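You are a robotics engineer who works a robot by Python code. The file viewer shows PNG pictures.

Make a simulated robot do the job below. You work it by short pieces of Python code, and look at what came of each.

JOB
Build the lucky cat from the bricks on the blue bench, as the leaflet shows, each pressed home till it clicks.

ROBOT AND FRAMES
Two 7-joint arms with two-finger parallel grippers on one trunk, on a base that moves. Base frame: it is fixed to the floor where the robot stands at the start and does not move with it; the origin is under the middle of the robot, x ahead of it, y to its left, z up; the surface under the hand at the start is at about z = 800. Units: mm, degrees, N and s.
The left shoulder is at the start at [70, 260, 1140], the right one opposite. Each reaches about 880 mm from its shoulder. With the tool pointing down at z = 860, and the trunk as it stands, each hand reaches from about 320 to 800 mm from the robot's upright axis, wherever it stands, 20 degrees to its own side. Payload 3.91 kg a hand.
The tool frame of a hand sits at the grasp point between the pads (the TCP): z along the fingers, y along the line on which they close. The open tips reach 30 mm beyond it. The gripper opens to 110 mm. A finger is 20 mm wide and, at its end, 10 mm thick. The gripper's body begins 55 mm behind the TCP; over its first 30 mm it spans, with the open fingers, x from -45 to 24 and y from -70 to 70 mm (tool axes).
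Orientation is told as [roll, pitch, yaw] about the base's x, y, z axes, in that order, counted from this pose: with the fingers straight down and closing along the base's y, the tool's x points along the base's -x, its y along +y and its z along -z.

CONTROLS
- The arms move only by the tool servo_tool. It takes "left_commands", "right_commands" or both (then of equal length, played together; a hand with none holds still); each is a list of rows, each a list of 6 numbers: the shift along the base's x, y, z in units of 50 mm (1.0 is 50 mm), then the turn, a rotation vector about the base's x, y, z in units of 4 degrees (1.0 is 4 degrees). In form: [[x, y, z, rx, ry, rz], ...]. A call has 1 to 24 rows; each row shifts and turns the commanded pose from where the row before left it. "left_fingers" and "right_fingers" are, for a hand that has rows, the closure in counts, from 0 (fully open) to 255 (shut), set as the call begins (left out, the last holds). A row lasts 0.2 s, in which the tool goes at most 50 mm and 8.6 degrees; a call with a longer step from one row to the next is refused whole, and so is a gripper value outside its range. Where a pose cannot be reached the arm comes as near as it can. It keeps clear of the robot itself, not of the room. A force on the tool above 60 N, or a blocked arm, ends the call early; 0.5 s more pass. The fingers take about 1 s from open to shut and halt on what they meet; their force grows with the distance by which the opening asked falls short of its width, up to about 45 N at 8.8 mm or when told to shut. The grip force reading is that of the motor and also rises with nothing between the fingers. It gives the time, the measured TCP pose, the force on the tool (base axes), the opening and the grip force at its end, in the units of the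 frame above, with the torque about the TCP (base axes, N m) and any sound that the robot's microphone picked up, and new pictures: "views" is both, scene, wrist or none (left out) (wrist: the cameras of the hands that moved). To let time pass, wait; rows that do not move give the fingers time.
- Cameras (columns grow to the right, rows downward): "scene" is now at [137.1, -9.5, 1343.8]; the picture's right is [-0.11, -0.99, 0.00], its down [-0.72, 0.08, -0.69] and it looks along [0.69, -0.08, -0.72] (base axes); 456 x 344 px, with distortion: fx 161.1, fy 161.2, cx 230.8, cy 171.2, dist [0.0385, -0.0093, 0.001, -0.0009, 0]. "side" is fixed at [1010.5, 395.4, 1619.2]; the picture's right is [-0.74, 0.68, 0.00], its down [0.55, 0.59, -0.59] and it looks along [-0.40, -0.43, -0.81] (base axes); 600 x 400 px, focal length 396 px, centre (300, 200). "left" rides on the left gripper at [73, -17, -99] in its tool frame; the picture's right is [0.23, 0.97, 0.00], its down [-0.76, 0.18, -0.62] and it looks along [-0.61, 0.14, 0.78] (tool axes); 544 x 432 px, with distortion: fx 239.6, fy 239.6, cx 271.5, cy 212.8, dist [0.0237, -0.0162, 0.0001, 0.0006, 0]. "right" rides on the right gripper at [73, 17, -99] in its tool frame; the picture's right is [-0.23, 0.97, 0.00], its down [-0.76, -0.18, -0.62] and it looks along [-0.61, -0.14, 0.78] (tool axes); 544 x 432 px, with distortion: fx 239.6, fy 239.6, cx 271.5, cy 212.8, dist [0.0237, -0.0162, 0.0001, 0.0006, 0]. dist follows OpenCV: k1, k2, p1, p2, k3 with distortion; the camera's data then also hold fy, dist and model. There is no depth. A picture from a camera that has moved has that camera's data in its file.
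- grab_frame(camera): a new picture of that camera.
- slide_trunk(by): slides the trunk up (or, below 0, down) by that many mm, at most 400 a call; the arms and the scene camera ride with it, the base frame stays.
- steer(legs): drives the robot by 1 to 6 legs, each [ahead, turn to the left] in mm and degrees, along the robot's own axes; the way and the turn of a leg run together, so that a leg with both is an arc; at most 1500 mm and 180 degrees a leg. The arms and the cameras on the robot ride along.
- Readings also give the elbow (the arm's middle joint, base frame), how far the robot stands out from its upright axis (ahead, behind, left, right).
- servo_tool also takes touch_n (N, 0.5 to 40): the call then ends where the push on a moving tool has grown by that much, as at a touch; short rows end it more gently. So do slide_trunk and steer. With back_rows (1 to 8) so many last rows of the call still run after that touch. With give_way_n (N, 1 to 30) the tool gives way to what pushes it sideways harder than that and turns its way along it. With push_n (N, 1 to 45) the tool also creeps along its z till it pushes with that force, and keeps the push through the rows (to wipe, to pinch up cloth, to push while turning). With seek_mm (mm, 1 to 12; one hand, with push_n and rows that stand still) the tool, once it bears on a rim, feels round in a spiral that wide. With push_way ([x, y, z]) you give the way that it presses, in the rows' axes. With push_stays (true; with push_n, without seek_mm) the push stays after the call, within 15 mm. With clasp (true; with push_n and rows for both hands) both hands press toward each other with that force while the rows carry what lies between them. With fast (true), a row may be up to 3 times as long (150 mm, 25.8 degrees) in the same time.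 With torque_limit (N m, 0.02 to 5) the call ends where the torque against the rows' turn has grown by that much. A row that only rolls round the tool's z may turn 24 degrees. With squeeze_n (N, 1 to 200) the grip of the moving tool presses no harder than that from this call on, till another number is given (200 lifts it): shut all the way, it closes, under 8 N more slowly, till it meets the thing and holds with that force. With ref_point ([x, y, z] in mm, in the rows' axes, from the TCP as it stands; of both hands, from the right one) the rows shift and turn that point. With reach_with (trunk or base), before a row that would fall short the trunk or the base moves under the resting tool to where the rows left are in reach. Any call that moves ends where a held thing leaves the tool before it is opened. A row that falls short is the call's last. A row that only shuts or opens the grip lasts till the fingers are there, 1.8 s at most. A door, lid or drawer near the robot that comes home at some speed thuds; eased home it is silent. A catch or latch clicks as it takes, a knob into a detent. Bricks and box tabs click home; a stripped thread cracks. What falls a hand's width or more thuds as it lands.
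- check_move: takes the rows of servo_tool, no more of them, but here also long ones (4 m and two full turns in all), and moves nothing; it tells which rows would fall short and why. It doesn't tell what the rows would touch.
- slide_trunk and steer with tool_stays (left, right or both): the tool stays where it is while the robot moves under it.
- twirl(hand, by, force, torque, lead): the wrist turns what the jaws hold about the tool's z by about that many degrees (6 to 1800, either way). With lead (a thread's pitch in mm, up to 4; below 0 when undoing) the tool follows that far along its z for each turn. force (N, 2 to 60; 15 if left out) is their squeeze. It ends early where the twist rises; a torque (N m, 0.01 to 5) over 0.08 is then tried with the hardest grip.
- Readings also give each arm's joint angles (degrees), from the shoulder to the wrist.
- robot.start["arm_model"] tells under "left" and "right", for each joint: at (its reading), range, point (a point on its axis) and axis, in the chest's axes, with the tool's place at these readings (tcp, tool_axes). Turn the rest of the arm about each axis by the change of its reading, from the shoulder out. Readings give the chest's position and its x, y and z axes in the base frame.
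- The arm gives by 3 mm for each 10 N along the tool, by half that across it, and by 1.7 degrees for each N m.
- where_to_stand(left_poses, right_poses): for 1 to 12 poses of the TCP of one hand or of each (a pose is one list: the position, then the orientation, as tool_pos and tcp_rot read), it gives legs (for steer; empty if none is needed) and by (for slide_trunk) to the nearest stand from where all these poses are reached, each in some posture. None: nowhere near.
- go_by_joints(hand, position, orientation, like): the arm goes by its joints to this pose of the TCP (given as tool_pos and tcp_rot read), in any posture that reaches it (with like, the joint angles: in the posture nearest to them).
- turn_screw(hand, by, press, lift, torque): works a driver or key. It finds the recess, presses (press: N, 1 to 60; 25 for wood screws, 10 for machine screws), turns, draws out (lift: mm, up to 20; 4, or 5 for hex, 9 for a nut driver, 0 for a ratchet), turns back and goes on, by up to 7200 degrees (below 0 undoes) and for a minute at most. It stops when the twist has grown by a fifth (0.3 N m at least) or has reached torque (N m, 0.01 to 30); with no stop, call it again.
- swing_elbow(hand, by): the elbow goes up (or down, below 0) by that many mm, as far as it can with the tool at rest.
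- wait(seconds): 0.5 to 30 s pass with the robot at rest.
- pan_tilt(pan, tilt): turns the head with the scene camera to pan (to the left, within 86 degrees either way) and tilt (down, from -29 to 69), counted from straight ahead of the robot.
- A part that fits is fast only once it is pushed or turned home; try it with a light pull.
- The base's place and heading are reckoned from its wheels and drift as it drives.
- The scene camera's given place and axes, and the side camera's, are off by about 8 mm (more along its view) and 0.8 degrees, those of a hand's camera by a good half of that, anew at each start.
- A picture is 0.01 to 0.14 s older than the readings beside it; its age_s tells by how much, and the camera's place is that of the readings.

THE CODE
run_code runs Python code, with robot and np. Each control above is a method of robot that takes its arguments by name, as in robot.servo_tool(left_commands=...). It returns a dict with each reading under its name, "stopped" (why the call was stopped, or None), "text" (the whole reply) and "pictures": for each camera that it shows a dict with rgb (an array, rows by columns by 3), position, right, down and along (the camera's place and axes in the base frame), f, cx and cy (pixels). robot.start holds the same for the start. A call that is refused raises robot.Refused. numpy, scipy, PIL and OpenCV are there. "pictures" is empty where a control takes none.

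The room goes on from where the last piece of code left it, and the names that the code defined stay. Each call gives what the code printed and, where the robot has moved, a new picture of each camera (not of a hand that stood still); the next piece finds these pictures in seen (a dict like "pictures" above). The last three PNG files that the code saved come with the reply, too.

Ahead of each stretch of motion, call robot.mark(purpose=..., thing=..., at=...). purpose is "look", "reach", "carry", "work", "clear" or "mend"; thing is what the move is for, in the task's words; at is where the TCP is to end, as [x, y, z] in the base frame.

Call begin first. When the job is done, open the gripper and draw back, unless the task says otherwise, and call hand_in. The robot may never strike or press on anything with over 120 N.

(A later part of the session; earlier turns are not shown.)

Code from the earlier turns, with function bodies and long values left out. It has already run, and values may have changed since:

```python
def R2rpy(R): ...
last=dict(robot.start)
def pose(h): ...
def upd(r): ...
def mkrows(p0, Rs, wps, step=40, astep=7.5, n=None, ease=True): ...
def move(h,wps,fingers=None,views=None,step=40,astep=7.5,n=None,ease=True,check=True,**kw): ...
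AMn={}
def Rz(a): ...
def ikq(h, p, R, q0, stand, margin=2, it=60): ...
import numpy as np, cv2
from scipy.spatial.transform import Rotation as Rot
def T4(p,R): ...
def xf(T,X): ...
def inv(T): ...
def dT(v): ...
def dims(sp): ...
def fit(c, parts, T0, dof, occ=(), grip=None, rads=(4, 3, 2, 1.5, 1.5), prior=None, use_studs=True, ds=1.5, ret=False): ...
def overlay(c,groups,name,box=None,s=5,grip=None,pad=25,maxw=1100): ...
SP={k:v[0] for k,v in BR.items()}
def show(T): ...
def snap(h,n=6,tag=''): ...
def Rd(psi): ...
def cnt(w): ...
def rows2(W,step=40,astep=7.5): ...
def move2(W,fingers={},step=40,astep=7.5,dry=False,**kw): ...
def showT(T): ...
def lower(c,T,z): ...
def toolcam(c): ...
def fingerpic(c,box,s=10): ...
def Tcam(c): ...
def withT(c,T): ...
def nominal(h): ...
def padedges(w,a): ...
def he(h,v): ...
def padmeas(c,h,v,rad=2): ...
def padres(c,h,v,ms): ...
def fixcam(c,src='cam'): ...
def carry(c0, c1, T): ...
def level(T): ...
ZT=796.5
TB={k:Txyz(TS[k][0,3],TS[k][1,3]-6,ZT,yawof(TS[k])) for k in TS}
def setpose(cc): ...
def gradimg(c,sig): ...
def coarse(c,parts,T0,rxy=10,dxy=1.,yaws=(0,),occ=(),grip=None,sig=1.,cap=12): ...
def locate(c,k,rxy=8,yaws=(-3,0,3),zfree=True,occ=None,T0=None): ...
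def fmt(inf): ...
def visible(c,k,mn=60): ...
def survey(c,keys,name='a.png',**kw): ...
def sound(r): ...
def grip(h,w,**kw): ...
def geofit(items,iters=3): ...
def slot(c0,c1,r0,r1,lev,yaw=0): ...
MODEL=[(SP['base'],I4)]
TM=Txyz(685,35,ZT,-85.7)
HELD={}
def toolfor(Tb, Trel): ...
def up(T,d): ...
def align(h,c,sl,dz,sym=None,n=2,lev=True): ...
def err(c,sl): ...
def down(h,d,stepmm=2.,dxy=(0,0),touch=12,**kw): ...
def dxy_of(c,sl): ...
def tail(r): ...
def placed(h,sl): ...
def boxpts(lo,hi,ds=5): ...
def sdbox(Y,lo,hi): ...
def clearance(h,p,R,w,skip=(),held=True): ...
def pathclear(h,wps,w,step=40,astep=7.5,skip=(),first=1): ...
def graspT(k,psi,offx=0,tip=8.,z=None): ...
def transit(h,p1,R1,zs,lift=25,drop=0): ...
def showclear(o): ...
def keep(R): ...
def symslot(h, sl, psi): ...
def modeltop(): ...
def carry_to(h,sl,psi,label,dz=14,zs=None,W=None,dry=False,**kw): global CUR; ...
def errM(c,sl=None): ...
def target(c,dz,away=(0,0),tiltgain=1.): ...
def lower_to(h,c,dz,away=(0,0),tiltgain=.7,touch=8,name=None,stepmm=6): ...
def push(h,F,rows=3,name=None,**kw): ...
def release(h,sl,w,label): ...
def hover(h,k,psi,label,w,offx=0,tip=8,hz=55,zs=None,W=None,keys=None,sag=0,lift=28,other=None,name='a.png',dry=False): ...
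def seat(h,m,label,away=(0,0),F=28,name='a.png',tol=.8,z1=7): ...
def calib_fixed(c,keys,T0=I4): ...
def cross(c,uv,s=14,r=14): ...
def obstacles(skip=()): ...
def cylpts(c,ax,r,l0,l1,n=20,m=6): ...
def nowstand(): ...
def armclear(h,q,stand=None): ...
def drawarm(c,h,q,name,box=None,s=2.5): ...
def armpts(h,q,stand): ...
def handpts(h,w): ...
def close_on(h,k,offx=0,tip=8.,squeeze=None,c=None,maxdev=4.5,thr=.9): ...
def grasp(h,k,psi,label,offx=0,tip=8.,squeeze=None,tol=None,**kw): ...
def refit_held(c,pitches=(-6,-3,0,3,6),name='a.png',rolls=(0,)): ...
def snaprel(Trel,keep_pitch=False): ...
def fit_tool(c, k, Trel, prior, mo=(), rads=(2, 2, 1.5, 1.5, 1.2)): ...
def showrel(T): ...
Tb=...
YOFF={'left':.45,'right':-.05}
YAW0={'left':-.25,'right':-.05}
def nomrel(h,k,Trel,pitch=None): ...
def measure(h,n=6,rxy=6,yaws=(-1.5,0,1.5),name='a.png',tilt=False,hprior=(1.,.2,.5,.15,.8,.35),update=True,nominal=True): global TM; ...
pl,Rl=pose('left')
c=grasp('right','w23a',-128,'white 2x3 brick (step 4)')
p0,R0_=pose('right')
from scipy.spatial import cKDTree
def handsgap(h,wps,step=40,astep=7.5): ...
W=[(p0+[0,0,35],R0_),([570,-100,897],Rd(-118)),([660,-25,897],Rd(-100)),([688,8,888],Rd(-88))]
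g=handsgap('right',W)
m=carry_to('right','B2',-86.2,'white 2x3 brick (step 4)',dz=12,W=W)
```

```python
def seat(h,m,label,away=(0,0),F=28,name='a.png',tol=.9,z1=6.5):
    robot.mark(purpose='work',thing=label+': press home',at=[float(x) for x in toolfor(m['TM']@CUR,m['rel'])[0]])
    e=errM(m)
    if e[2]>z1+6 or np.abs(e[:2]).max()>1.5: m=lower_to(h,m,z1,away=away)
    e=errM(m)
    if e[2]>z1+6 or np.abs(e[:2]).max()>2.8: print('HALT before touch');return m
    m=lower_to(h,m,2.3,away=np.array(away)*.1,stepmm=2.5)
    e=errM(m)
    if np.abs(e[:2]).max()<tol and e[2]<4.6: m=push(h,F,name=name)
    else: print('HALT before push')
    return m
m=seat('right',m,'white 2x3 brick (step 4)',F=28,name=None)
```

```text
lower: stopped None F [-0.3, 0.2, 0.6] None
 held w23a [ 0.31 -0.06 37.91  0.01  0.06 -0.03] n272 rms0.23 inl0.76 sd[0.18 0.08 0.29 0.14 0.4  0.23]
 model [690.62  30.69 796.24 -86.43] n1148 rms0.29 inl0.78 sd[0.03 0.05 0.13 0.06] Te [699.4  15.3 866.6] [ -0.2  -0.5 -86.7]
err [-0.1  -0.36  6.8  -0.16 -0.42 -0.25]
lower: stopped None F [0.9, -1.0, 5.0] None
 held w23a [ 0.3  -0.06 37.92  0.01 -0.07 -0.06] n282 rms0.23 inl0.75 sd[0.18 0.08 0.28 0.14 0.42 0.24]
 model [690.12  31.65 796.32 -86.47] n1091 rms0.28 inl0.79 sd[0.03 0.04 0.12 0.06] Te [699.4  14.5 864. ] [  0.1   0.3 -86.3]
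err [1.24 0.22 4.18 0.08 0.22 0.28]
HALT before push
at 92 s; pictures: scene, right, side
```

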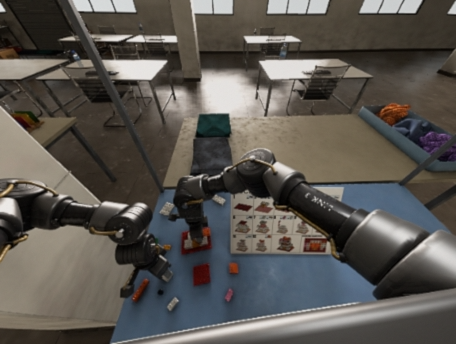

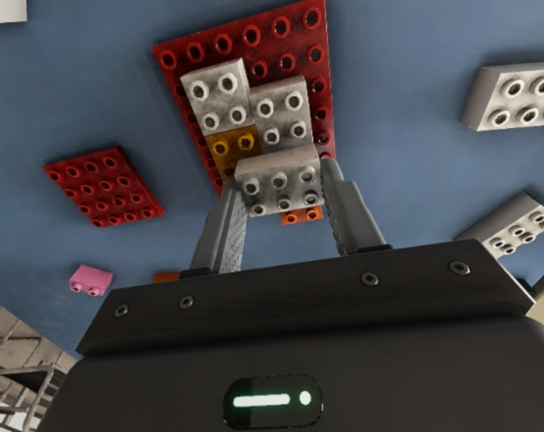

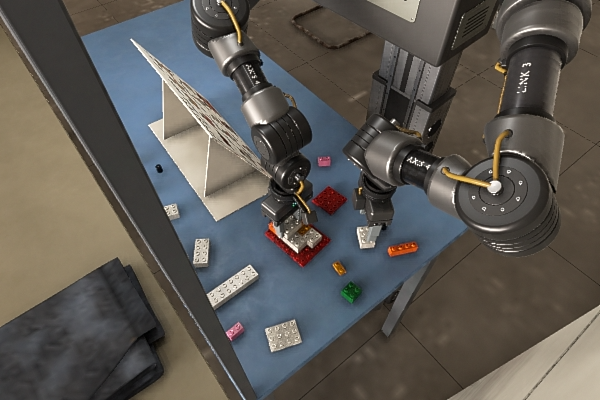

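```python
def nudge(h,c,dz=0,away=(0,0),gain=1.,rot=0.):
    S_=CUR.copy();S_[:2,3]+=away;d=((c['TM']@S_)[:2,3]-c['Tb'][:2,3])*gain;e=errM(c)
    rows=[[float(d[0]/50),float(d[1]/50),float(dz/50),0,0,float(-rot*e[5]/4)]]
    r=upd(robot.servo_tool(**{h+'_commands':rows}));print('nudge',d.round(2),'F',last[h+'_ft_force'],r.get('heard'))
    c=measure(h,rxy=2,yaws=(0,),name=None);print('err',errM(c));return c
m=nudge('right',m)
e=errM(m)
if np.abs(e[:2]).max()<.9: m=push('right',28)
```

```text
nudge [-0.3   1.22] F [2.3, -1.0, 5.7] None
 held w23a [ 0.33 -0.04 37.89  0.01 -0.02 -0.07] n275 rms0.23 inl0.74 sd[0.18 0.08 0.28 0.14 0.42 0.24]
 model [690.17  31.62 796.34 -86.48] n1091 rms0.29 inl0.78 sd[0.03 0.04 0.13 0.06] Te [699.4  14.5 864.1] [  0.1   0.2 -86.3]
err [1.2  0.2  4.23 0.12 0.21 0.29]
at 92 s; pictures: scene, side
```

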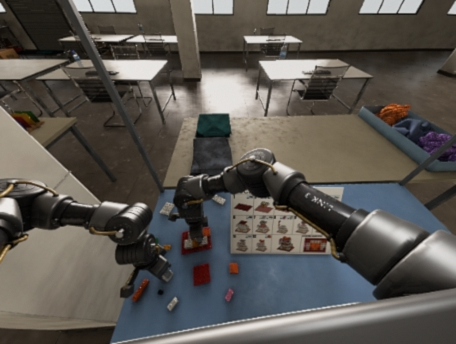

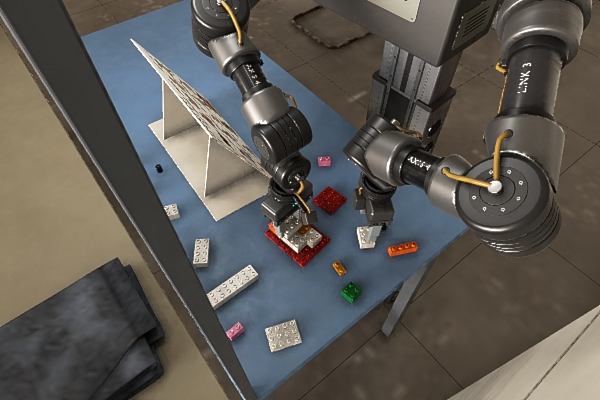

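```python
t0=last['time_s'];m=push('right',28,rows=2,seek_mm=2,name='a.png');print(last['time_s']-t0)
```

```text
push: heard None stopped None F [-1.8, -0.9, 8.1] M [-0.04, 0.01, -0.08] 
 held w23a [ 0.32 -0.05 37.9  -0.   -0.02  0.  ] n278 rms0.24 inl0.76 sd[0.19 0.08 0.28 0.14 0.42 0.24]
 model [689.38  32.02 796.32 -86.43] n1153 rms0.29 inl0.78 sd[0.03 0.04 0.12 0.05] Te [698.3  16.1 861.3] [  0.3   0.1 -86.5]
err [ 0.06  0.02  1.52  0.31  0.04 -0.03]
16.700000000000003
at 109 s; pictures: scene, side, a.png
```

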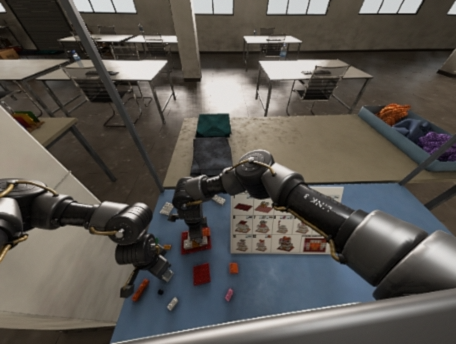

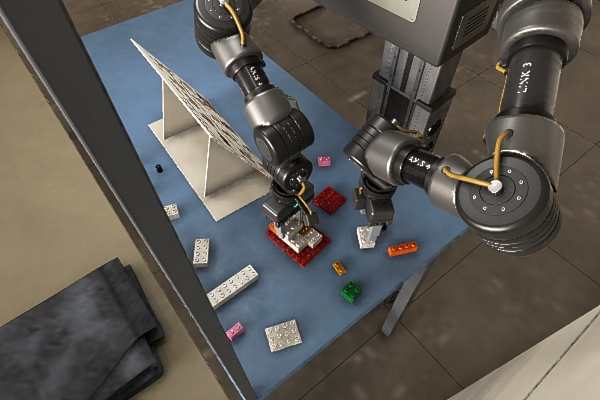

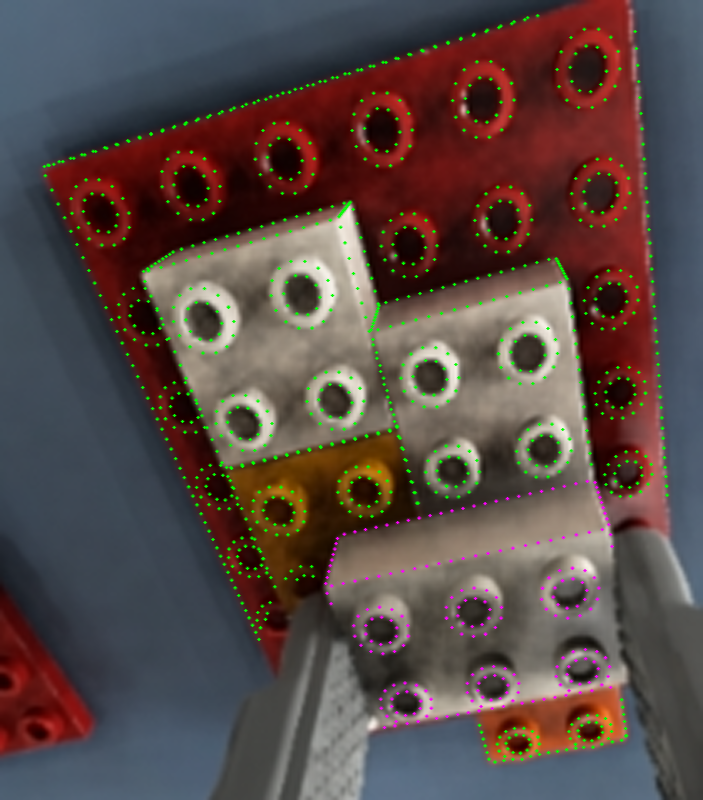

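```python
m=push('right',28)
```

```text
push: heard click stopped None F [-2.0, -2.8, 26.7] M [-0.06, 0.24, 0.2] heard: click
 held w23a [ 0.44 -0.04 37.76 -0.01 -0.05 -0.02] n229 rms0.25 inl0.63 sd[0.2  0.08 0.3  0.15 0.49 0.26]
 model [689.47  31.57 795.62 -86.41] n1135 rms0.28 inl0.79 sd[0.03 0.04 0.12 0.05] Te [698.5  15.7 859.1] [  0.1  -0.  -86.7]
err [-0.05  0.07  0.11  0.09 -0.07 -0.32]
at 110 s; pictures: scene, side
```

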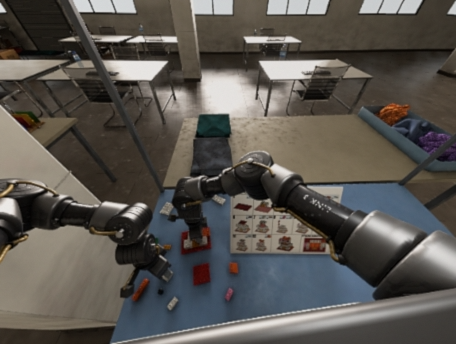

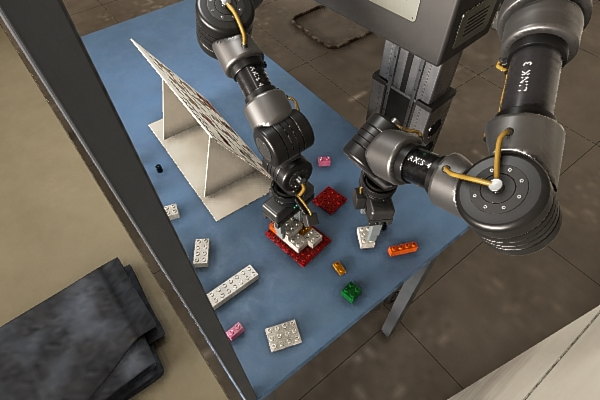

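```python
def family(h,p,R,stand,q0=None,n=14):
    out=[];rg=AMn[h]['rg'];rng=np.random.default_rng(1)
    base=np.array(last[h+'_joint angles'] if q0 is None else q0,float)
    for j3 in np.linspace(-145,-40,n):
        q=base.copy();q[2]=j3;q[4]=np.clip(-(180+j3),-82,0);q[0]=65;q[1]=10;q[3]=50;q[5]=0
        for j7 in(-100,0,100):
            q[6]=j7;qq,e,pts=ikq(h,p,R,q,stand,it=80,margin=.5)
            if e<1: out.append((qq,pts[3],armclear(h,qq,stand)));break
    return out
st_=nowstand()
for k,psi in[('w23c',-110),('w23d',-79),('k2',-90),('s2',-103)]:
  for cz in(1300,1340,1390):
    p_,R_t,ps=graspT(k,psi,z=ZT);S_=(st_[0],st_[1],0,cz)
    Fm=family('right',p_,R_t,S_,n=5)
    print(k,cz,round(ps),clearance('right',p_,R_t,60,skip=[k]))
    for q,el,cl_ in Fm[::2]: print('    ',q.round(),el.round(),cl_)
```

```text
w23c 1300 -111 {'finger': (53.8, 'k12'), 'body': (72.2, 'w23d'), 'held': (48.0, 'k12')}
     [  83.    1. -136.   51.  -47.   21.  -98.] [ 699. -324. 1232.] {'j6': 74, 'j5': 46, 'fore': 51, 'elbow': 93, 'upper': 129}
     [  73.    3. -101.   37.  -70.   -1. -124.] [ 687. -332. 1184.] {'j6': 67, 'j5': 71, 'fore': 47, 'elbow': 49, 'upper': 98}
     [  68.    3.  -80.   31.  -75.  -19. -136.] [ 680. -330. 1164.] {'j6': 67, 'j5': 87, 'fore': 36, 'elbow': 40, 'upper': 93}
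w23c 1340 -111 {'finger': (53.8, 'k12'), 'body': (72.2, 'w23d'), 'held': (48.0, 'k12')}
     [  77.   -2. -139.   41.  -45.   24. -100.] [ 689. -305. 1233.] {'j6': 73, 'j5': 42, 'fore': 47, 'elbow': 98, 'upper': 138}
     [  69.   -3. -106.   22.  -65.    5. -130.] [ 674. -290. 1197.] {'j6': 66, 'j5': 66, 'fore': 48, 'elbow': 70, 'upper': 122}
     [  67.   -6.  -94.   10.  -67.   -3. -143.] [ 669. -268. 1193.] {'j6': 67, 'j5': 77, 'fore': 45, 'elbow': 73, 'upper': 124}
w23c 1390 -111 {'finger': (53.8, 'k12'), 'body': (72.2, 'w23d'), 'held': (48.0, 'k12')}
     [ 57.  -5. -32.   5. -40. -51. 167.] [ 655. -293. 1207.] {'j6': 67, 'j5': 46, 'fore': 23, 'elbow': 111, 'upper': 147}
     [ 57.  -5. -32.   5. -41. -51. 167.] [ 655. -293. 1207.] {'j6': 67, 'j5': 46, 'fore': 23, 'elbow': 111, 'upper': 147}
     [ 50.  -2. -24.  20. -39. -63. 164.] [ 635. -312. 1171.] {'j6': 67, 'j5': 46, 'fore': 4, 'elbow': 94, 'upper': 142}
w23d 1300 -79 {'finger': (36.5, 'k2'), 'body': (70.8, 'k2'), 'held': (58.9, 'k2')}
     [  84.    7. -146.   47.  -38.   30. -134.] [ 699. -371. 1234.] {'j6': 111, 'j5': 71, 'fore': 65, 'elbow': 97, 'upper': 128}
     [  75.    8. -113.   29.  -64.   14. -164.] [ 689. -365. 1191.] {'j6': 105, 'j5': 98, 'fore': 56, 'elbow': 54, 'upper': 100}
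     [  75.    8. -113.   29.  -64.   14. -164.] [ 689. -364. 1190.] {'j6': 106, 'j5': 98, 'fore': 56, 'elbow': 53, 'upper': 99}
w23d 1340 -79 {'finger': (36.5, 'k2'), 'body': (70.8, 'k2'), 'held': (58.9, 'k2')}
     [  76.    4. -146.   34.  -38.   33. -137.] [ 688. -352. 1225.] {'j6': 110, 'j5': 68, 'fore': 57, 'elbow': 92, 'upper': 130}
     [  70.    1. -133.   16.  -54.   32. -158.] [ 675. -322. 1191.] {'j6': 105, 'j5': 79, 'fore': 45, 'elbow': 66, 'upper': 117}
     [  71.    1. -133.   18.  -53.   31. -157.] [ 676. -326. 1194.] {'j6': 105, 'j5': 79, 'fore': 47, 'elbow': 67, 'upper': 117}
w23d 1390 -79 {'finger': (36.5, 'k2'), 'body': (70.8, 'k2'), 'held': (58.9, 'k2')}
     [ 54.   2.  -9.   9. -19. -62. 100.] [ 651. -350. 1193.] {'j6': 110, 'j5': 52, 'fore': 17, 'elbow': 100, 'upper': 141}
k2 1300 -90 {'finger': (21.3, 'w23d'), 'body': (33.5, 'leaflet'), 'held': (41.6, 'w23d')}
     [  91.   20. -146.   78.  -35.   11. -117.] [ 688. -453. 1281.] {'j6': 38, 'j5': 19, 'fore': 36, 'elbow': 142, 'upper': 170}
     [  72.   30.  -99.   70.  -68.   -9. -141.] [ 651. -503. 1191.] {'j6': 29, 'j5': 40, 'fore': 37, 'elbow': 64, 'upper': 110}
     [  67.   30.  -86.   68.  -75.  -16. -145.] [ 641. -504. 1166.] {'j6': 28, 'j5': 47, 'fore': 28, 'elbow': 55, 'upper': 103}
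k2 1340 -90 {'finger': (21.3, 'w23d'), 'body': (33.5, 'leaflet'), 'held': (41.6, 'w23d')}
     [  86.   18. -146.   71.  -33.   11. -118.] [ 688. -442. 1286.] {'j6': 37, 'j5': 18, 'fore': 36, 'elbow': 148, 'upper': 177}
     [  69.   28. -101.   64.  -63.   -7. -144.] [ 651. -488. 1210.] {'j6': 28, 'j5': 39, 'fore': 41, 'elbow': 82, 'upper': 129}
     [  62.   28.  -83.   60.  -71.  -18. -152.] [ 635. -490. 1178.] {'j6': 28, 'j5': 50, 'fore': 30, 'elbow': 71, 'upper': 120}
k2 1390 -90 {'finger': (21.3, 'w23d'), 'body': (33.5, 'leaflet'), 'held': (41.6, 'w23d')}
     [  78.   16. -146.   62.  -30.   13. -120.] [ 682. -426. 1288.] {'j6': 36, 'j5': 16, 'fore': 34, 'elbow': 154, 'upper': 185}
     [  65.   23. -105.   53.  -57.   -4. -148.] [ 649. -461. 1231.] {'j6': 28, 'j5': 37, 'fore': 44, 'elbow': 105, 'upper': 153}
     [  58.   24.  -85.   50.  -65.  -16. -159.] [ 632. -464. 1203.] {'j6': 28, 'j5': 49, 'fore': 36, 'elbow': 94, 'upper': 146}
s2 1300 -103 {'finger': (45.7, 'k2'), 'body': (74.4, 'k2'), 'held': (51.4, 'k2')}
     [  87.   21. -146.   58.  -36.   24. -117.] [ 683. -462. 1254.] {'j6': 90, 'j5': 61, 'fore': 65, 'elbow': 118, 'upper': 147}
     [  74.   26. -102.   45.  -66.    3. -147.] [ 662. -481. 1194.] {'j6': 87, 'j5': 92, 'fore': 54, 'elbow': 62, 'upper': 108}
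     [  70.   26.  -88.   41.  -71.   -6. -154.] [ 657. -480. 1179.] {'j6': 89, 'j5': 101, 'fore': 46, 'elbow': 51, 'upper': 102}
s2 1340 -103 {'finger': (45.7, 'k2'), 'body': (74.4, 'k2'), 'held': (51.4, 'k2')}
     [  80.   19. -146.   49.  -34.   26. -118.] [ 680. -447. 1254.] {'j6': 90, 'j5': 60, 'fore': 63, 'elbow': 121, 'upper': 151}
     [  70.   22. -105.   34.  -61.    7. -150.] [ 664. -452. 1207.] {'j6': 88, 'j5': 90, 'fore': 58, 'elbow': 76, 'upper': 123}
     [  66.   21.  -90.   28.  -67.   -3. -161.] [ 660. -446. 1195.] {'j6': 91, 'j5': 102, 'fore': 53, 'elbow': 66, 'upper': 118}
s2 1390 -103 {'finger': (45.7, 'k2'), 'body': (74.4, 'k2'), 'held': (51.4, 'k2')}
     [  71.   14. -146.   33.  -32.   31. -120.] [ 667. -418. 1243.] {'j6': 89, 'j5': 54, 'fore': 54, 'elbow': 118, 'upper': 155}
     [  64.   11. -130.   14.  -48.   31. -142.] [ 656. -386. 1208.] {'j6': 87, 'j5': 67, 'fore': 45, 'elbow': 92, 'upper': 142}
     [  64.   11. -130.   14.  -48.   31. -142.] [ 656. -386. 1208.] {'j6': 87, 'j5': 67, 'fore': 45, 'elbow': 92, 'upper': 142}
at 110 s; pictures: none, as the robot has not moved
```

```python
def armpath(h,wps,step=40,astep=7.5,j3=None):
    p,R=pose(h);q=np.array(last[h+'_joint angles'],float);out=[];S_=nowstand()
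    for rw in mkrows(p,R,wps,step,astep):
        p=p+np.array(rw[:3])*50;R=Rot.from_rotvec(np.radians(np.array(rw[3:])*4)).as_matrix()@R
        if j3 is not None: q[2]+=np.clip(j3-q[2],-8,8)
        q,e,pts=ikq(h,p,R,q,S_,it=60,margin=.3);a=armclear(h,q,S_);k=min(a,key=a.get);out.append('%d%s%s'%(a[k],k[:2] if a[k]<40 else '','!' if e>2 else ''))
    return ' '.join(out),q.round()
pr,Rr=pose('right');p_,R_t,ps=graspT('w23c',-110,z=ZT);print(p_,ps)
W=[(pr+[0,0,38],Rr),([760,0,945],Rd(-92)),([845,-55,965],Rd(-100)),([878,-150,945],Rd(-107))]
for j3 in(None,-90,-145): print(j3,armpath('right',W+[(p_+[0,0,55],R_t)],j3=j3))
print(handsgap('right',W))
HELD_bak=HELD['right'];HELD['right']=None
hover('right','w23c',-110,'',62,W=W,dry=True);HELD['right']=HELD_bak
```

```text
[ 880.78 -228.    834.5 ] -110.64264045559415
None ('100 98 91 84 77 81 74 73 78 70 66 65', array([  80.,    4., -118.,   48.,  -62.,   11., -110.]))
-90 ('100 97 90 84 77 81 73 69 74 66 62 63', array([  72.,    5.,  -91.,   38.,  -74.,   -9., -127.]))
-145 ('101 99 92 84 77 81 78 81 88 80 74 70', array([  88.,   -0., -145.,   57.,  -39.,   25.,  -89.]))
[56, 62, 84, 106, 132, 161, 192, 224, 257, 272]
14 24 39 54 66 77 79 74 67 60 53 46 34 21 13 18 25 32 34 39 46 50 45 40
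at grasp {'finger': (53.8, 'k12'), 'body': (72.2, 'w23d')}
12 every row is in reach
at 110 s; pictures: scene, side
```

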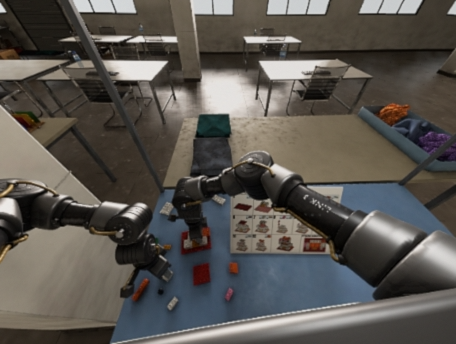

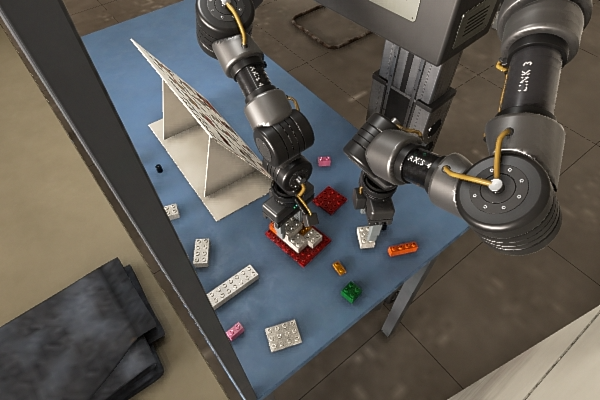

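```python
HELD['right']=None
for W in ([(pr+[0,0,38],Rr),([765,5,925],Rd(-92)),([850,-45,930],Rd(-100)),([890,-125,925],Rd(-105))],[(pr+[0,0,38],Rr),([765,0,925],Rd(-92)),([845,-40,935],Rd(-96)),([885,-110,935],Rd(-100))]):
    print(armpath('right',W+[(p_+[0,0,55],R_t)]));hover('right','w23c',-110,'',62,W=W,dry=True)
HELD['right']=HELD_bak
```

```text
('100 98 90 81 72 73 64 67 71 68 66 65', array([  79.,    4., -116.,   47.,  -63.,   10., -112.]))
14 24 36 49 56 63 67 73 72 66 60 55 42 32 28 33 39 45 47 50 52 45 42 40
at grasp {'finger': (53.8, 'k12'), 'body': (72.2, 'w23d')}
12 every row is in reach
('100 97 86 78 73 74 67 74 70 66 65 65', array([  79.,    4., -116.,   47.,  -63.,    9., -112.]))
14 24 36 49 56 63 68 74 68 63 56 50 37 28 28 37 39 41 44 48 52 46 43 40
at grasp {'finger': (53.8, 'k12'), 'body': (72.2, 'w23d')}
12 every row is in reach
at 110 s; pictures: scene, side
```

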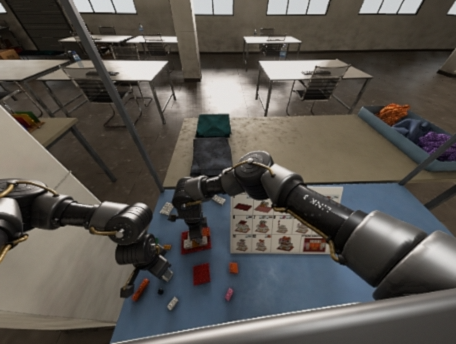

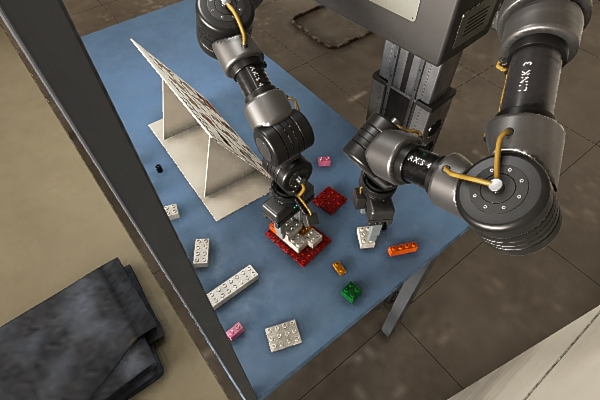

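```python
release('right','B2',62,'white 2x3 brick (step 4)')
W=[(pr+[0,0,38],Rr),([765,5,925],Rd(-92)),([852,-45,930],Rd(-100)),([890,-125,925],Rd(-105))]
cR=hover('right','w23c',-110,'white 2x3 brick (step 7)',62,W=W,sag=8,keys=['k12','w23d','k2','s2','w24b'],name=None);print(last['right_joint angles'],armclear('right',last['right_joint angles']))
c=fixcam(snap('left'));setpose(c);keep(survey(c,['w23b'],name=None))
c=grasp('left','w23b',-36,'white 2x3 brick (step 4)')
m=carry_to('left','B1',-86.4,'white 2x3 brick (step 4)',dz=30);print(errM(m))
```

```text
released w 62.3 F [-0.6, 0.0, 0.3] None
6(f:M6) 12(f:Ms6) 19 31 38 45 49 57 67 66 60 55 43 33 28 34 39 45 47 50 51 45 42 40
at grasp {'finger': (53.8, 'k12'), 'body': (72.2, 'w23d')}
hover off [-0.2 -3.9 -2.1] elbow [697.7, -347.1, 1261.6]
w23c [ 880.66 -232.21  796.84  -22.26] d [-0.12 -4.21  0.34 -1.62] n281 rms0.19 inl0.86 sd[0.09 0.23 0.52 0.32]
k12 [ 930.15 -178.9   793.9   -19.  ] d [ 0.15 -9.4  -2.6   3.  ] n149 rms0.36 inl0.68 sd[0.15 0.08 0.94 0.4 ]
w23d [ 899.89 -334.75  796.48   10.55] d [-8.11 -0.25 -0.02 -0.45] n72 rms0.21 inl0.75 sd[0.7  1.35 1.43 2.  ]
[79.9, 5.4, -118.0, 50.0, -60.9, 10.0, -109.0] {'j6': 65, 'j5': 85, 'fore': 99, 'elbow': 120, 'upper': 155}
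w23b [574.24 145.   794.59  53.78] d [-1.16  0.85 -1.28 -0.01] n298 rms0.15 inl0.88 sd[0.09 0.22 0.51 0.28]
 open [  -0.38    0.28   39.47 -179.8    -0.1    89.8 ] n285 rms0.20 inl0.84 sd[0.08 0.2  0.3  0.27] F [0.1, 0.4, -0.4] ztab 796.5
 shut [  -0.32    0.36   38.94 -179.8    -0.1    89.73] n243 rms0.22 inl0.78 sd[0.11 0.24 0.37 0.32] w 45.9 44.8 ztab 796.6
22 22 32 46 54 63 61 54 48 41 36 34 33 33 33 28 23 18 13 7(h:Ms6)
seat {'finger': (4.5, 'Ms3'), 'body': (70.5, 'Ms6')}
 held w23b [-0.4   0.49 39.05  0.01  0.1  -0.31] n273 rms0.24 inl0.70 sd[0.17 0.09 0.28 0.14 0.41 0.23]
 model [691.32  34.01 796.92 -86.1 ] n1023 rms0.30 inl0.77 sd[0.06 0.05 0.16 0.07] Te [696.   46.8 888.8] [  0.5  -0.1 -86.5]
err [-1.68 -4.03 27.18  0.02 -0.46 -0.05]
[ 4.03 -1.68 27.18  0.46  0.02 -0.05]
at 119 s; pictures: scene, right, left, side, a.png
```

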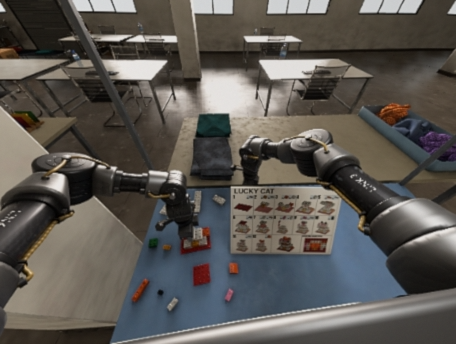

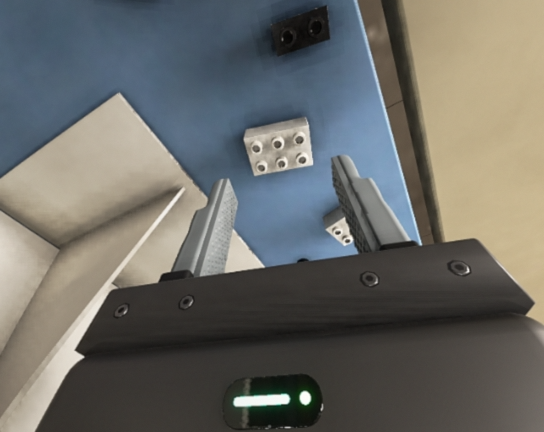

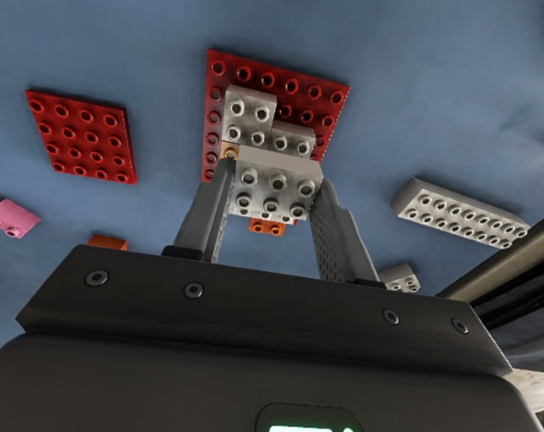

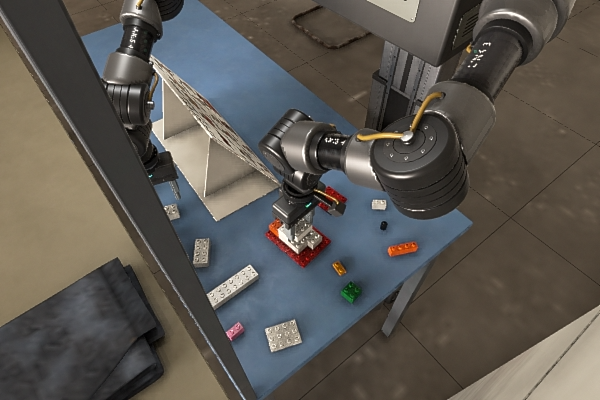

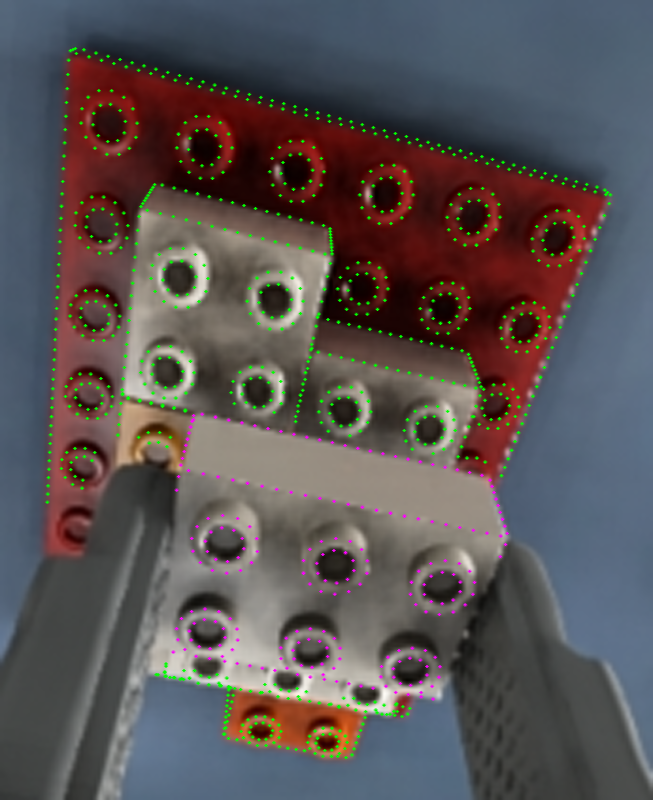

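```python
def lower_to(h,c,dz,away=(0,0),rot=True,touch=8,name=None,stepmm=6,flat=False,dead=0.):
    S_=CUR.copy();S_[:2,3]+=away;Tt=up(c['TM']@S_,dz)
    rv=Rot.from_matrix(Tt[:3,:3]@c['Tb'][:3,:3].T).as_rotvec();rv[:2]*=.6
    if SP[HELD[h][0]][2]=='r': rv[2]=0
    if not rot: rv[:2]=0;rv[2]*=(abs(np.degrees(rv[2]))>.5)
    Tt[:3,:3]=Rot.from_rotvec(rv).as_matrix()@c['Tb'][:3,:3];p_,R_t=toolfor(Tt,c['rel'])
    setpose(c);p0,R0_=pose(h);d=p_-p0
    if np.linalg.norm(d[:2])<dead: d[:2]=0
    z0=-1.5 if flat else 0;n=max(1,int(np.ceil(abs(d[2]-z0)/stepmm)));rows=([[0,0,z0/50,0,0,0]] if flat else [])+[[0,0,(d[2]-z0)/n/50,0,0,0] for i in range(n)]
    rows[0][:2]=list(d[:2]/50);rows[0][3:]=list(np.degrees(rv)/4)
    r=upd(robot.servo_tool(**{h+'_commands':[[float(x) for x in rw] for rw in rows]},**({'touch_n':touch} if touch else {})))
    print('lower: stopped',r['stopped'],'F',last[h+'_ft_force'],r.get('heard'))
    c=measure(h,rxy=2,yaws=(0,),name=name);print('err',errM(c));return c
def seat(h,m,label,away=(0,0),F=28,name='a.png',tol=1.4,z1=6.3,dopush=True):
    robot.mark(purpose='work',thing=label+': press home',at=[float(x) for x in toolfor(m['TM']@CUR,m['rel'])[0]])
    e=errM(m)
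    if e[2]>z1+4 or np.abs(e[:2]).max()>1.5: m=lower_to(h,m,z1,away=away,flat=bool(np.any(away)) and e[2]>z1+8)
    e=errM(m)
    if e[2]>z1+4 or np.abs(e[:2]).max()>2.8: print('HALT before touch');return m
    m=lower_to(h,m,2.3,away=np.array(away)*.1,stepmm=2.2,rot=False,dead=.35)
    e=errM(m)
    if np.abs(e[:2]).max()<tol and e[2]<4.8 and dopush: m=push(h,F,name=name)
    else: print('HALT before push')
    return m
m=seat('left',m,'white 2x3 brick (step 4)',away=(-1.2,0),F=28,name=None)
```

```text
lower: stopped None F [-0.4, 0.5, 0.3] None
 held w23b [-0.31  0.47 39.07  0.    0.25 -0.37] n268 rms0.22 inl0.74 sd[0.17 0.08 0.27 0.14 0.4  0.23]
 model [691.5   33.53 795.93 -85.99] n924 rms0.34 inl0.69 sd[0.08 0.05 0.15 0.06] Te [696.3  53.9 867.2] [  0.   -0.1 -86.4]
err [-3.6  -1.25  6.61  0.04  0.17 -0.05]
HALT before touch
at 120 s; pictures: scene, left, side
```

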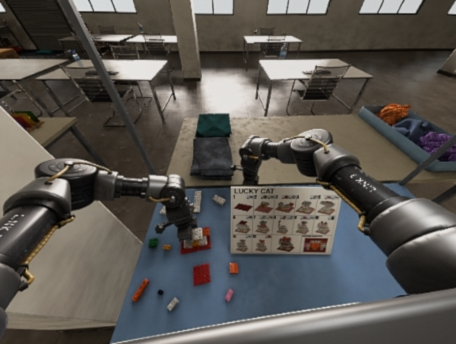

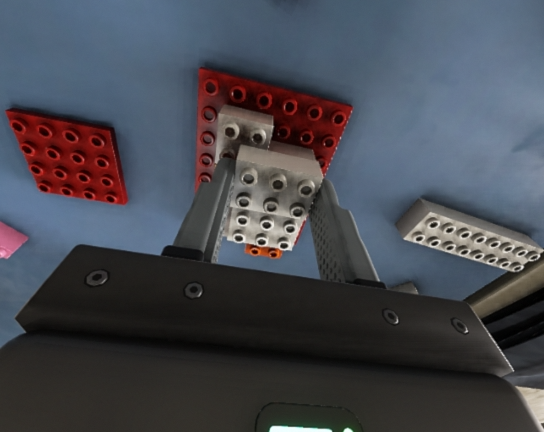

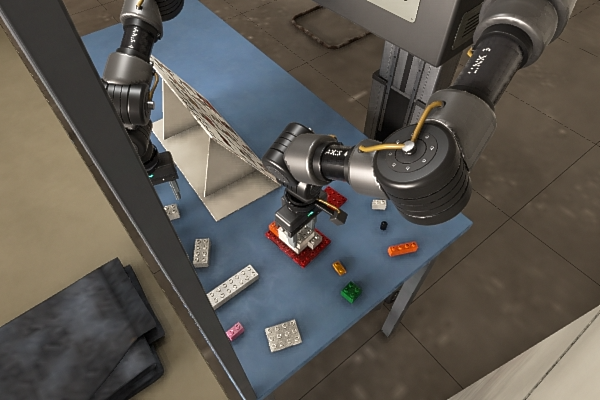

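```python
def trim(h,m,away=(0,0),z=5.5,tol=.9,tries=3,gain=.85):
    for i in range(tries):
        e=errM(m);d=e[:2]-np.array(away)
        if np.abs(d).max()<tol: break
        m=lower_to(h,m,min(z,e[2]),away=np.array(away)+(1-gain)*d,rot=False)
    return m
def seat(h,m,label,away=(0,0),F=28,name='a.png',tol=1.4,z1=6.5,dopush=True,gain=.85):
    robot.mark(purpose='work',thing=label+': press home',at=[float(x) for x in toolfor(m['TM']@CUR,m['rel'])[0]])
    e=errM(m);away=np.array(away,float)
    if e[2]>z1+4:
        aw=away+(1-gain)*(e[:2]-away)*np.where(away*(e[:2]-away)<0,0,1)
        m=lower_to(h,m,z1,away=aw,flat=bool(np.any(away)) and e[2]>z1+8)
    e=errM(m)
    if e[2]>z1+4: print('HALT before touch');return m
    m=trim(h,m,away*.2,tol=1.5,gain=gain)
    m=lower_to(h,m,2.3,away=away*.1+(1-gain)*errM(m)[:2],stepmm=2.2,rot=False,dead=.35)
    e=errM(m)
    if np.abs(e[:2]).max()<tol and e[2]<4.8 and dopush: m=push(h,F,name=name)
    else: print('HALT before push')
    return m
m=seat('left',m,'white 2x3 brick (step 4)',away=(-1.2,0),F=28,name=None)
```

```text
lower: stopped None F [0.0, -0.7, -0.4] None
 held w23b [-0.32  0.46 39.04  0.    0.18 -0.37] n270 rms0.23 inl0.76 sd[0.17 0.09 0.27 0.14 0.4  0.23]
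 model [691.47  34.51 797.81 -86.28] n951 rms0.34 inl0.71 sd[0.07 0.05 0.14 0.06] Te [698.3  51.6 867.9] [  0.2  -0.  -86.5]
err [-0.23  0.51  5.43  0.15  0.15  0.17]
lower: stopped None F [-0.8, -0.7, 2.3] None
 held w23b [-0.31  0.46 39.05 -0.    0.21 -0.38] n276 rms0.24 inl0.75 sd[0.17 0.09 0.27 0.14 0.41 0.24]
 model [691.86  36.02 797.5  -86.43] n926 rms0.32 inl0.71 sd[0.07 0.05 0.14 0.06] Te [698.4  52.4 865.3] [  0.1   0.1 -86.5]
err [0.37 0.09 3.11 0.09 0.26 0.26]
push: heard click stopped None F [-1.0, 2.9, 19.2] M [0.03, 0.14, -0.04] heard: click
 held w23b [-0.14  0.45 38.93  0.    0.24 -0.34] n206 rms0.23 inl0.68 sd[0.2  0.09 0.3  0.14 0.57 0.26]
 model [692.09  34.57 796.91 -86.27] n870 rms0.33 inl0.71 sd[0.07 0.05 0.14 0.07] Te [698.6  50.9 861.1] [  0.1   0.  -86.5]
err [ 0.22  0.08 -0.33  0.11  0.26  0.15]
at 123 s; pictures: scene, left, side
```

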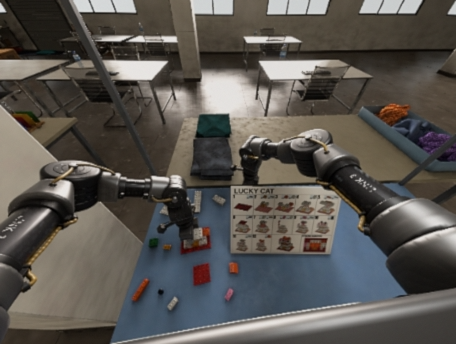

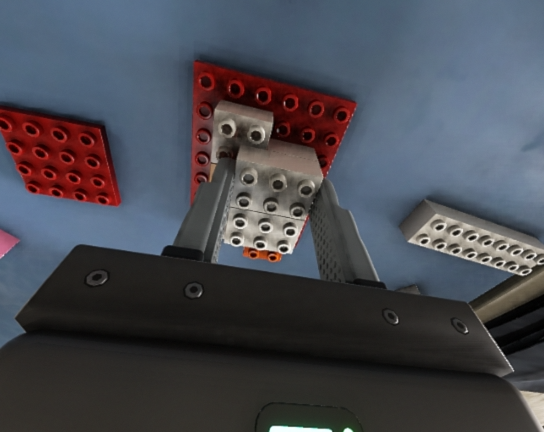

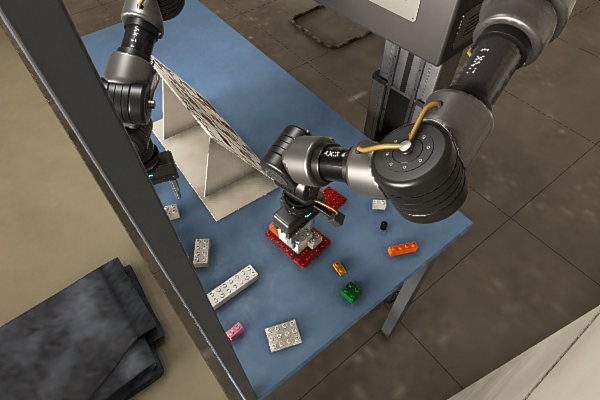

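```python
release('left','B1',58,'white 2x3 brick (step 4)')
for psi in(-3,-183):
    hover('left','w28',psi,'',46,dry=True,lift=38)
    p_,R_t,ps=graspT('w28',psi,z=ZT);W=transit('left',p_+[0,0,55],R_t,915,38)+[(p_,R_t)];move2({'left':W},dry=True);print(handsgap('left',W),armpath('left',W))
```

```text
released w 57.3 F [0.4, 0.3, 0.3] None
4(f:M7) 10(f:Ms7) 10(f:Ms7) 14 14 14 14 14 14 14 19 26 34 40 40 41 41 41 41 41 41 41 42 42 42 42
at grasp {'finger': (39.4, 'p2'), 'body': (70.3, 'w24b')}
13 every row is in reach
15 every row is in reach
[199, 191, 187, 186, 184, 167, 153, 142, 122, 106, 97, 95, 98, 98, 99] ('136 138 134 130 125 121 120 121 125 132 142 155 164 142 113', array([  69.,  -12., -134.,   16.,  -56.,   29.,  132.]))
4(f:M7) 10(f:Ms7) 10(f:Ms7) 14 14 14 14 14 14 14 14 17 23 30 37 40 40 40 40 40 40 40 41 41 41 41 42 42 42 42
at grasp {'finger': (39.4, 'p2'), 'body': (70.3, 'w24b')}
15 every row is in reach
17 every row is in reach
[199, 188, 176, 165, 156, 148, 142, 137, 132, 126, 120, 114, 108, 102, 98, 98, 99] ('136 138 135 132 128 125 122 121 121 123 126 131 137 144 139 120 112', array([  74.,   -9., -142.,   31.,  -46.,   30.,  -33.]))
at 124 s; pictures: scene, left, side
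```

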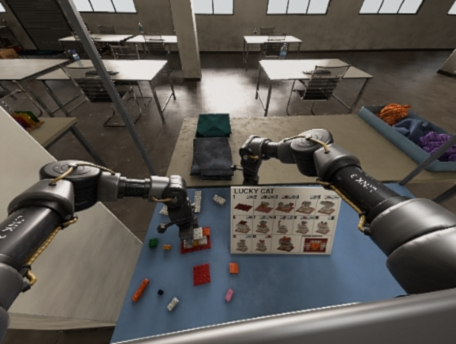

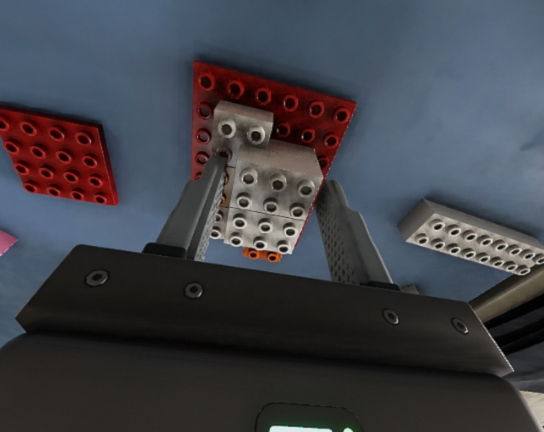

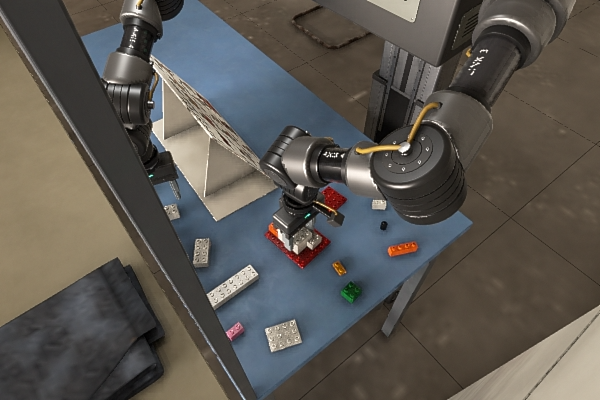

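```python
def grasp(h,k,psi,label,offx=0,tip=8.,squeeze=None,w=None,**kw):
    p_,R_t,psi=graspT(k,psi,offx,tip,z=np.clip(TB[k][2,3],ZT-.7,ZT+.7))
    robot.mark(purpose='reach',thing=label,at=[float(x) for x in p_])
    p0,_=pose(h);hz=dims(SP[k])[2]+4.3-tip+8
    W=([(p_+[0,0,hz],R_t)] if p0[2]>p_[2]+hz+5 else [])+[(p_,R_t)]
    r=move(h,W,step=18,fingers=None if w is None else cnt(w))
    return close_on(h,k,offx,tip,squeeze,**kw)
c=hover('left','w28',-3,'white 2x8 brick (step 5)',57.5,lift=38,zs=905,sag=8,keys=['p2','w24b'],name=None)
c=grasp('left','w28',-3,'white 2x8 brick (step 5)',w=48)
p0,R0_=pose('left')
W=[(p0+[0,0,30],R0_),(p0+[-35,8,68],Rd(-22)),([735,36,903],Rd(-78))]
m=carry_to('left','ARM',-86.3,'white 2x8 brick (step 5)',dz=13,W=W,dry=True)
```

```text
4(f:M7) 10(f:Ms7) 17 28 29 29 29 29 29 29 30 32 37 43 49 56 56 56 56 56 56 56 56 56 56 55 48 42
at grasp {'finger': (34.1, 'w24b'), 'body': (70.3, 'w24b')}
hover off [-0.8 -0.  -1.4] elbow [689.4, 137.6, 1236.6]
w28 [887.96  32.82 796.36  -3.26] d [-0.73 -0.08  0.41 -0.03] n703 rms0.19 inl0.94 sd[0.08 0.05 0.23 0.07]
w24b [884.18 -81.43 796.16  51.25] d [-0.02  0.11 -0.24 -0.49] n389 rms0.19 inl0.89 sd[0.08 0.22 0.3  0.2 ]
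 open [   0.03   -1.37   38.22 -179.91    0.09  179.85] n646 rms0.19 inl0.97 sd[0.06 0.04 0.14 0.05] F [0.6, -0.1, -1.1] ztab 796.9
 shut [   0.27    0.32   38.14 -179.91    0.09  179.79] n512 rms0.23 inl0.94 sd[0.06 0.06 0.15 0.08] w 30.0 45.6 ztab 797.6
48 51 54 60 66 70 68 66 60 54 48 43 39 35 32 30 28 25 23 20 19 19 16 13 11(h:Ms7) 9(h:Ms7)
seat {'finger': (3.8, 'Ms6'), 'body': (88.8, 'Ms6')}
13 every row is in reach
at 130 s; pictures: scene, left, side
```

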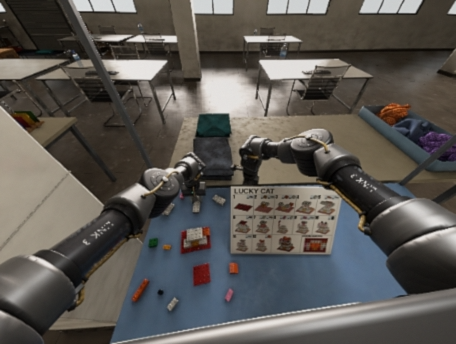

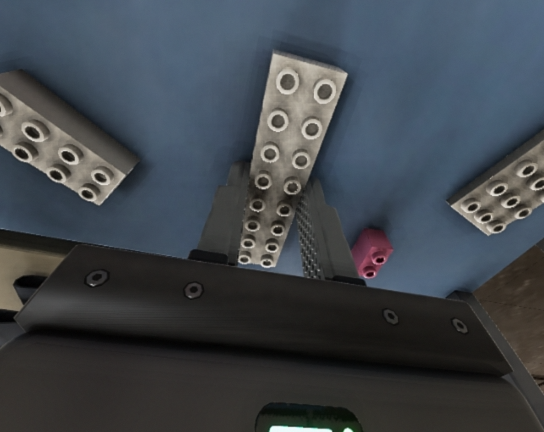

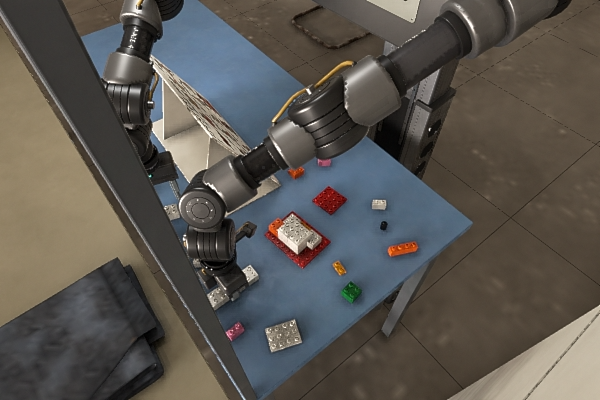

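```python
m=carry_to('left','ARM',-86.3,'white 2x8 brick (step 5)',dz=13,W=W);print(errM(m))
```

```text
48 51 54 60 66 70 68 66 60 54 48 43 39 35 32 30 28 25 23 20 19 19 16 13 11(h:Ms7) 9(h:Ms7)
seat {'finger': (3.8, 'Ms6'), 'body': (88.8, 'Ms6')}
 held w28 [ 0.46  0.39 38.26  0.03  0.15 -0.31] n566 rms0.27 inl0.74 sd[0.06 0.06 0.16 0.14 0.19 0.08]
 model [693.55  35.36 796.09 -86.37] n674 rms0.31 inl0.78 sd[0.06 0.06 0.21 0.08] Te [690.   34.8 890.6] [ -0.4  -0.  -86.7]
err [-0.12 -3.45 11.48 -0.39  0.12 -0.  ]
[-0.12 -3.45 11.48 -0.39  0.12 -0.  ]
at 133 s; pictures: scene, left, side, a.png
```

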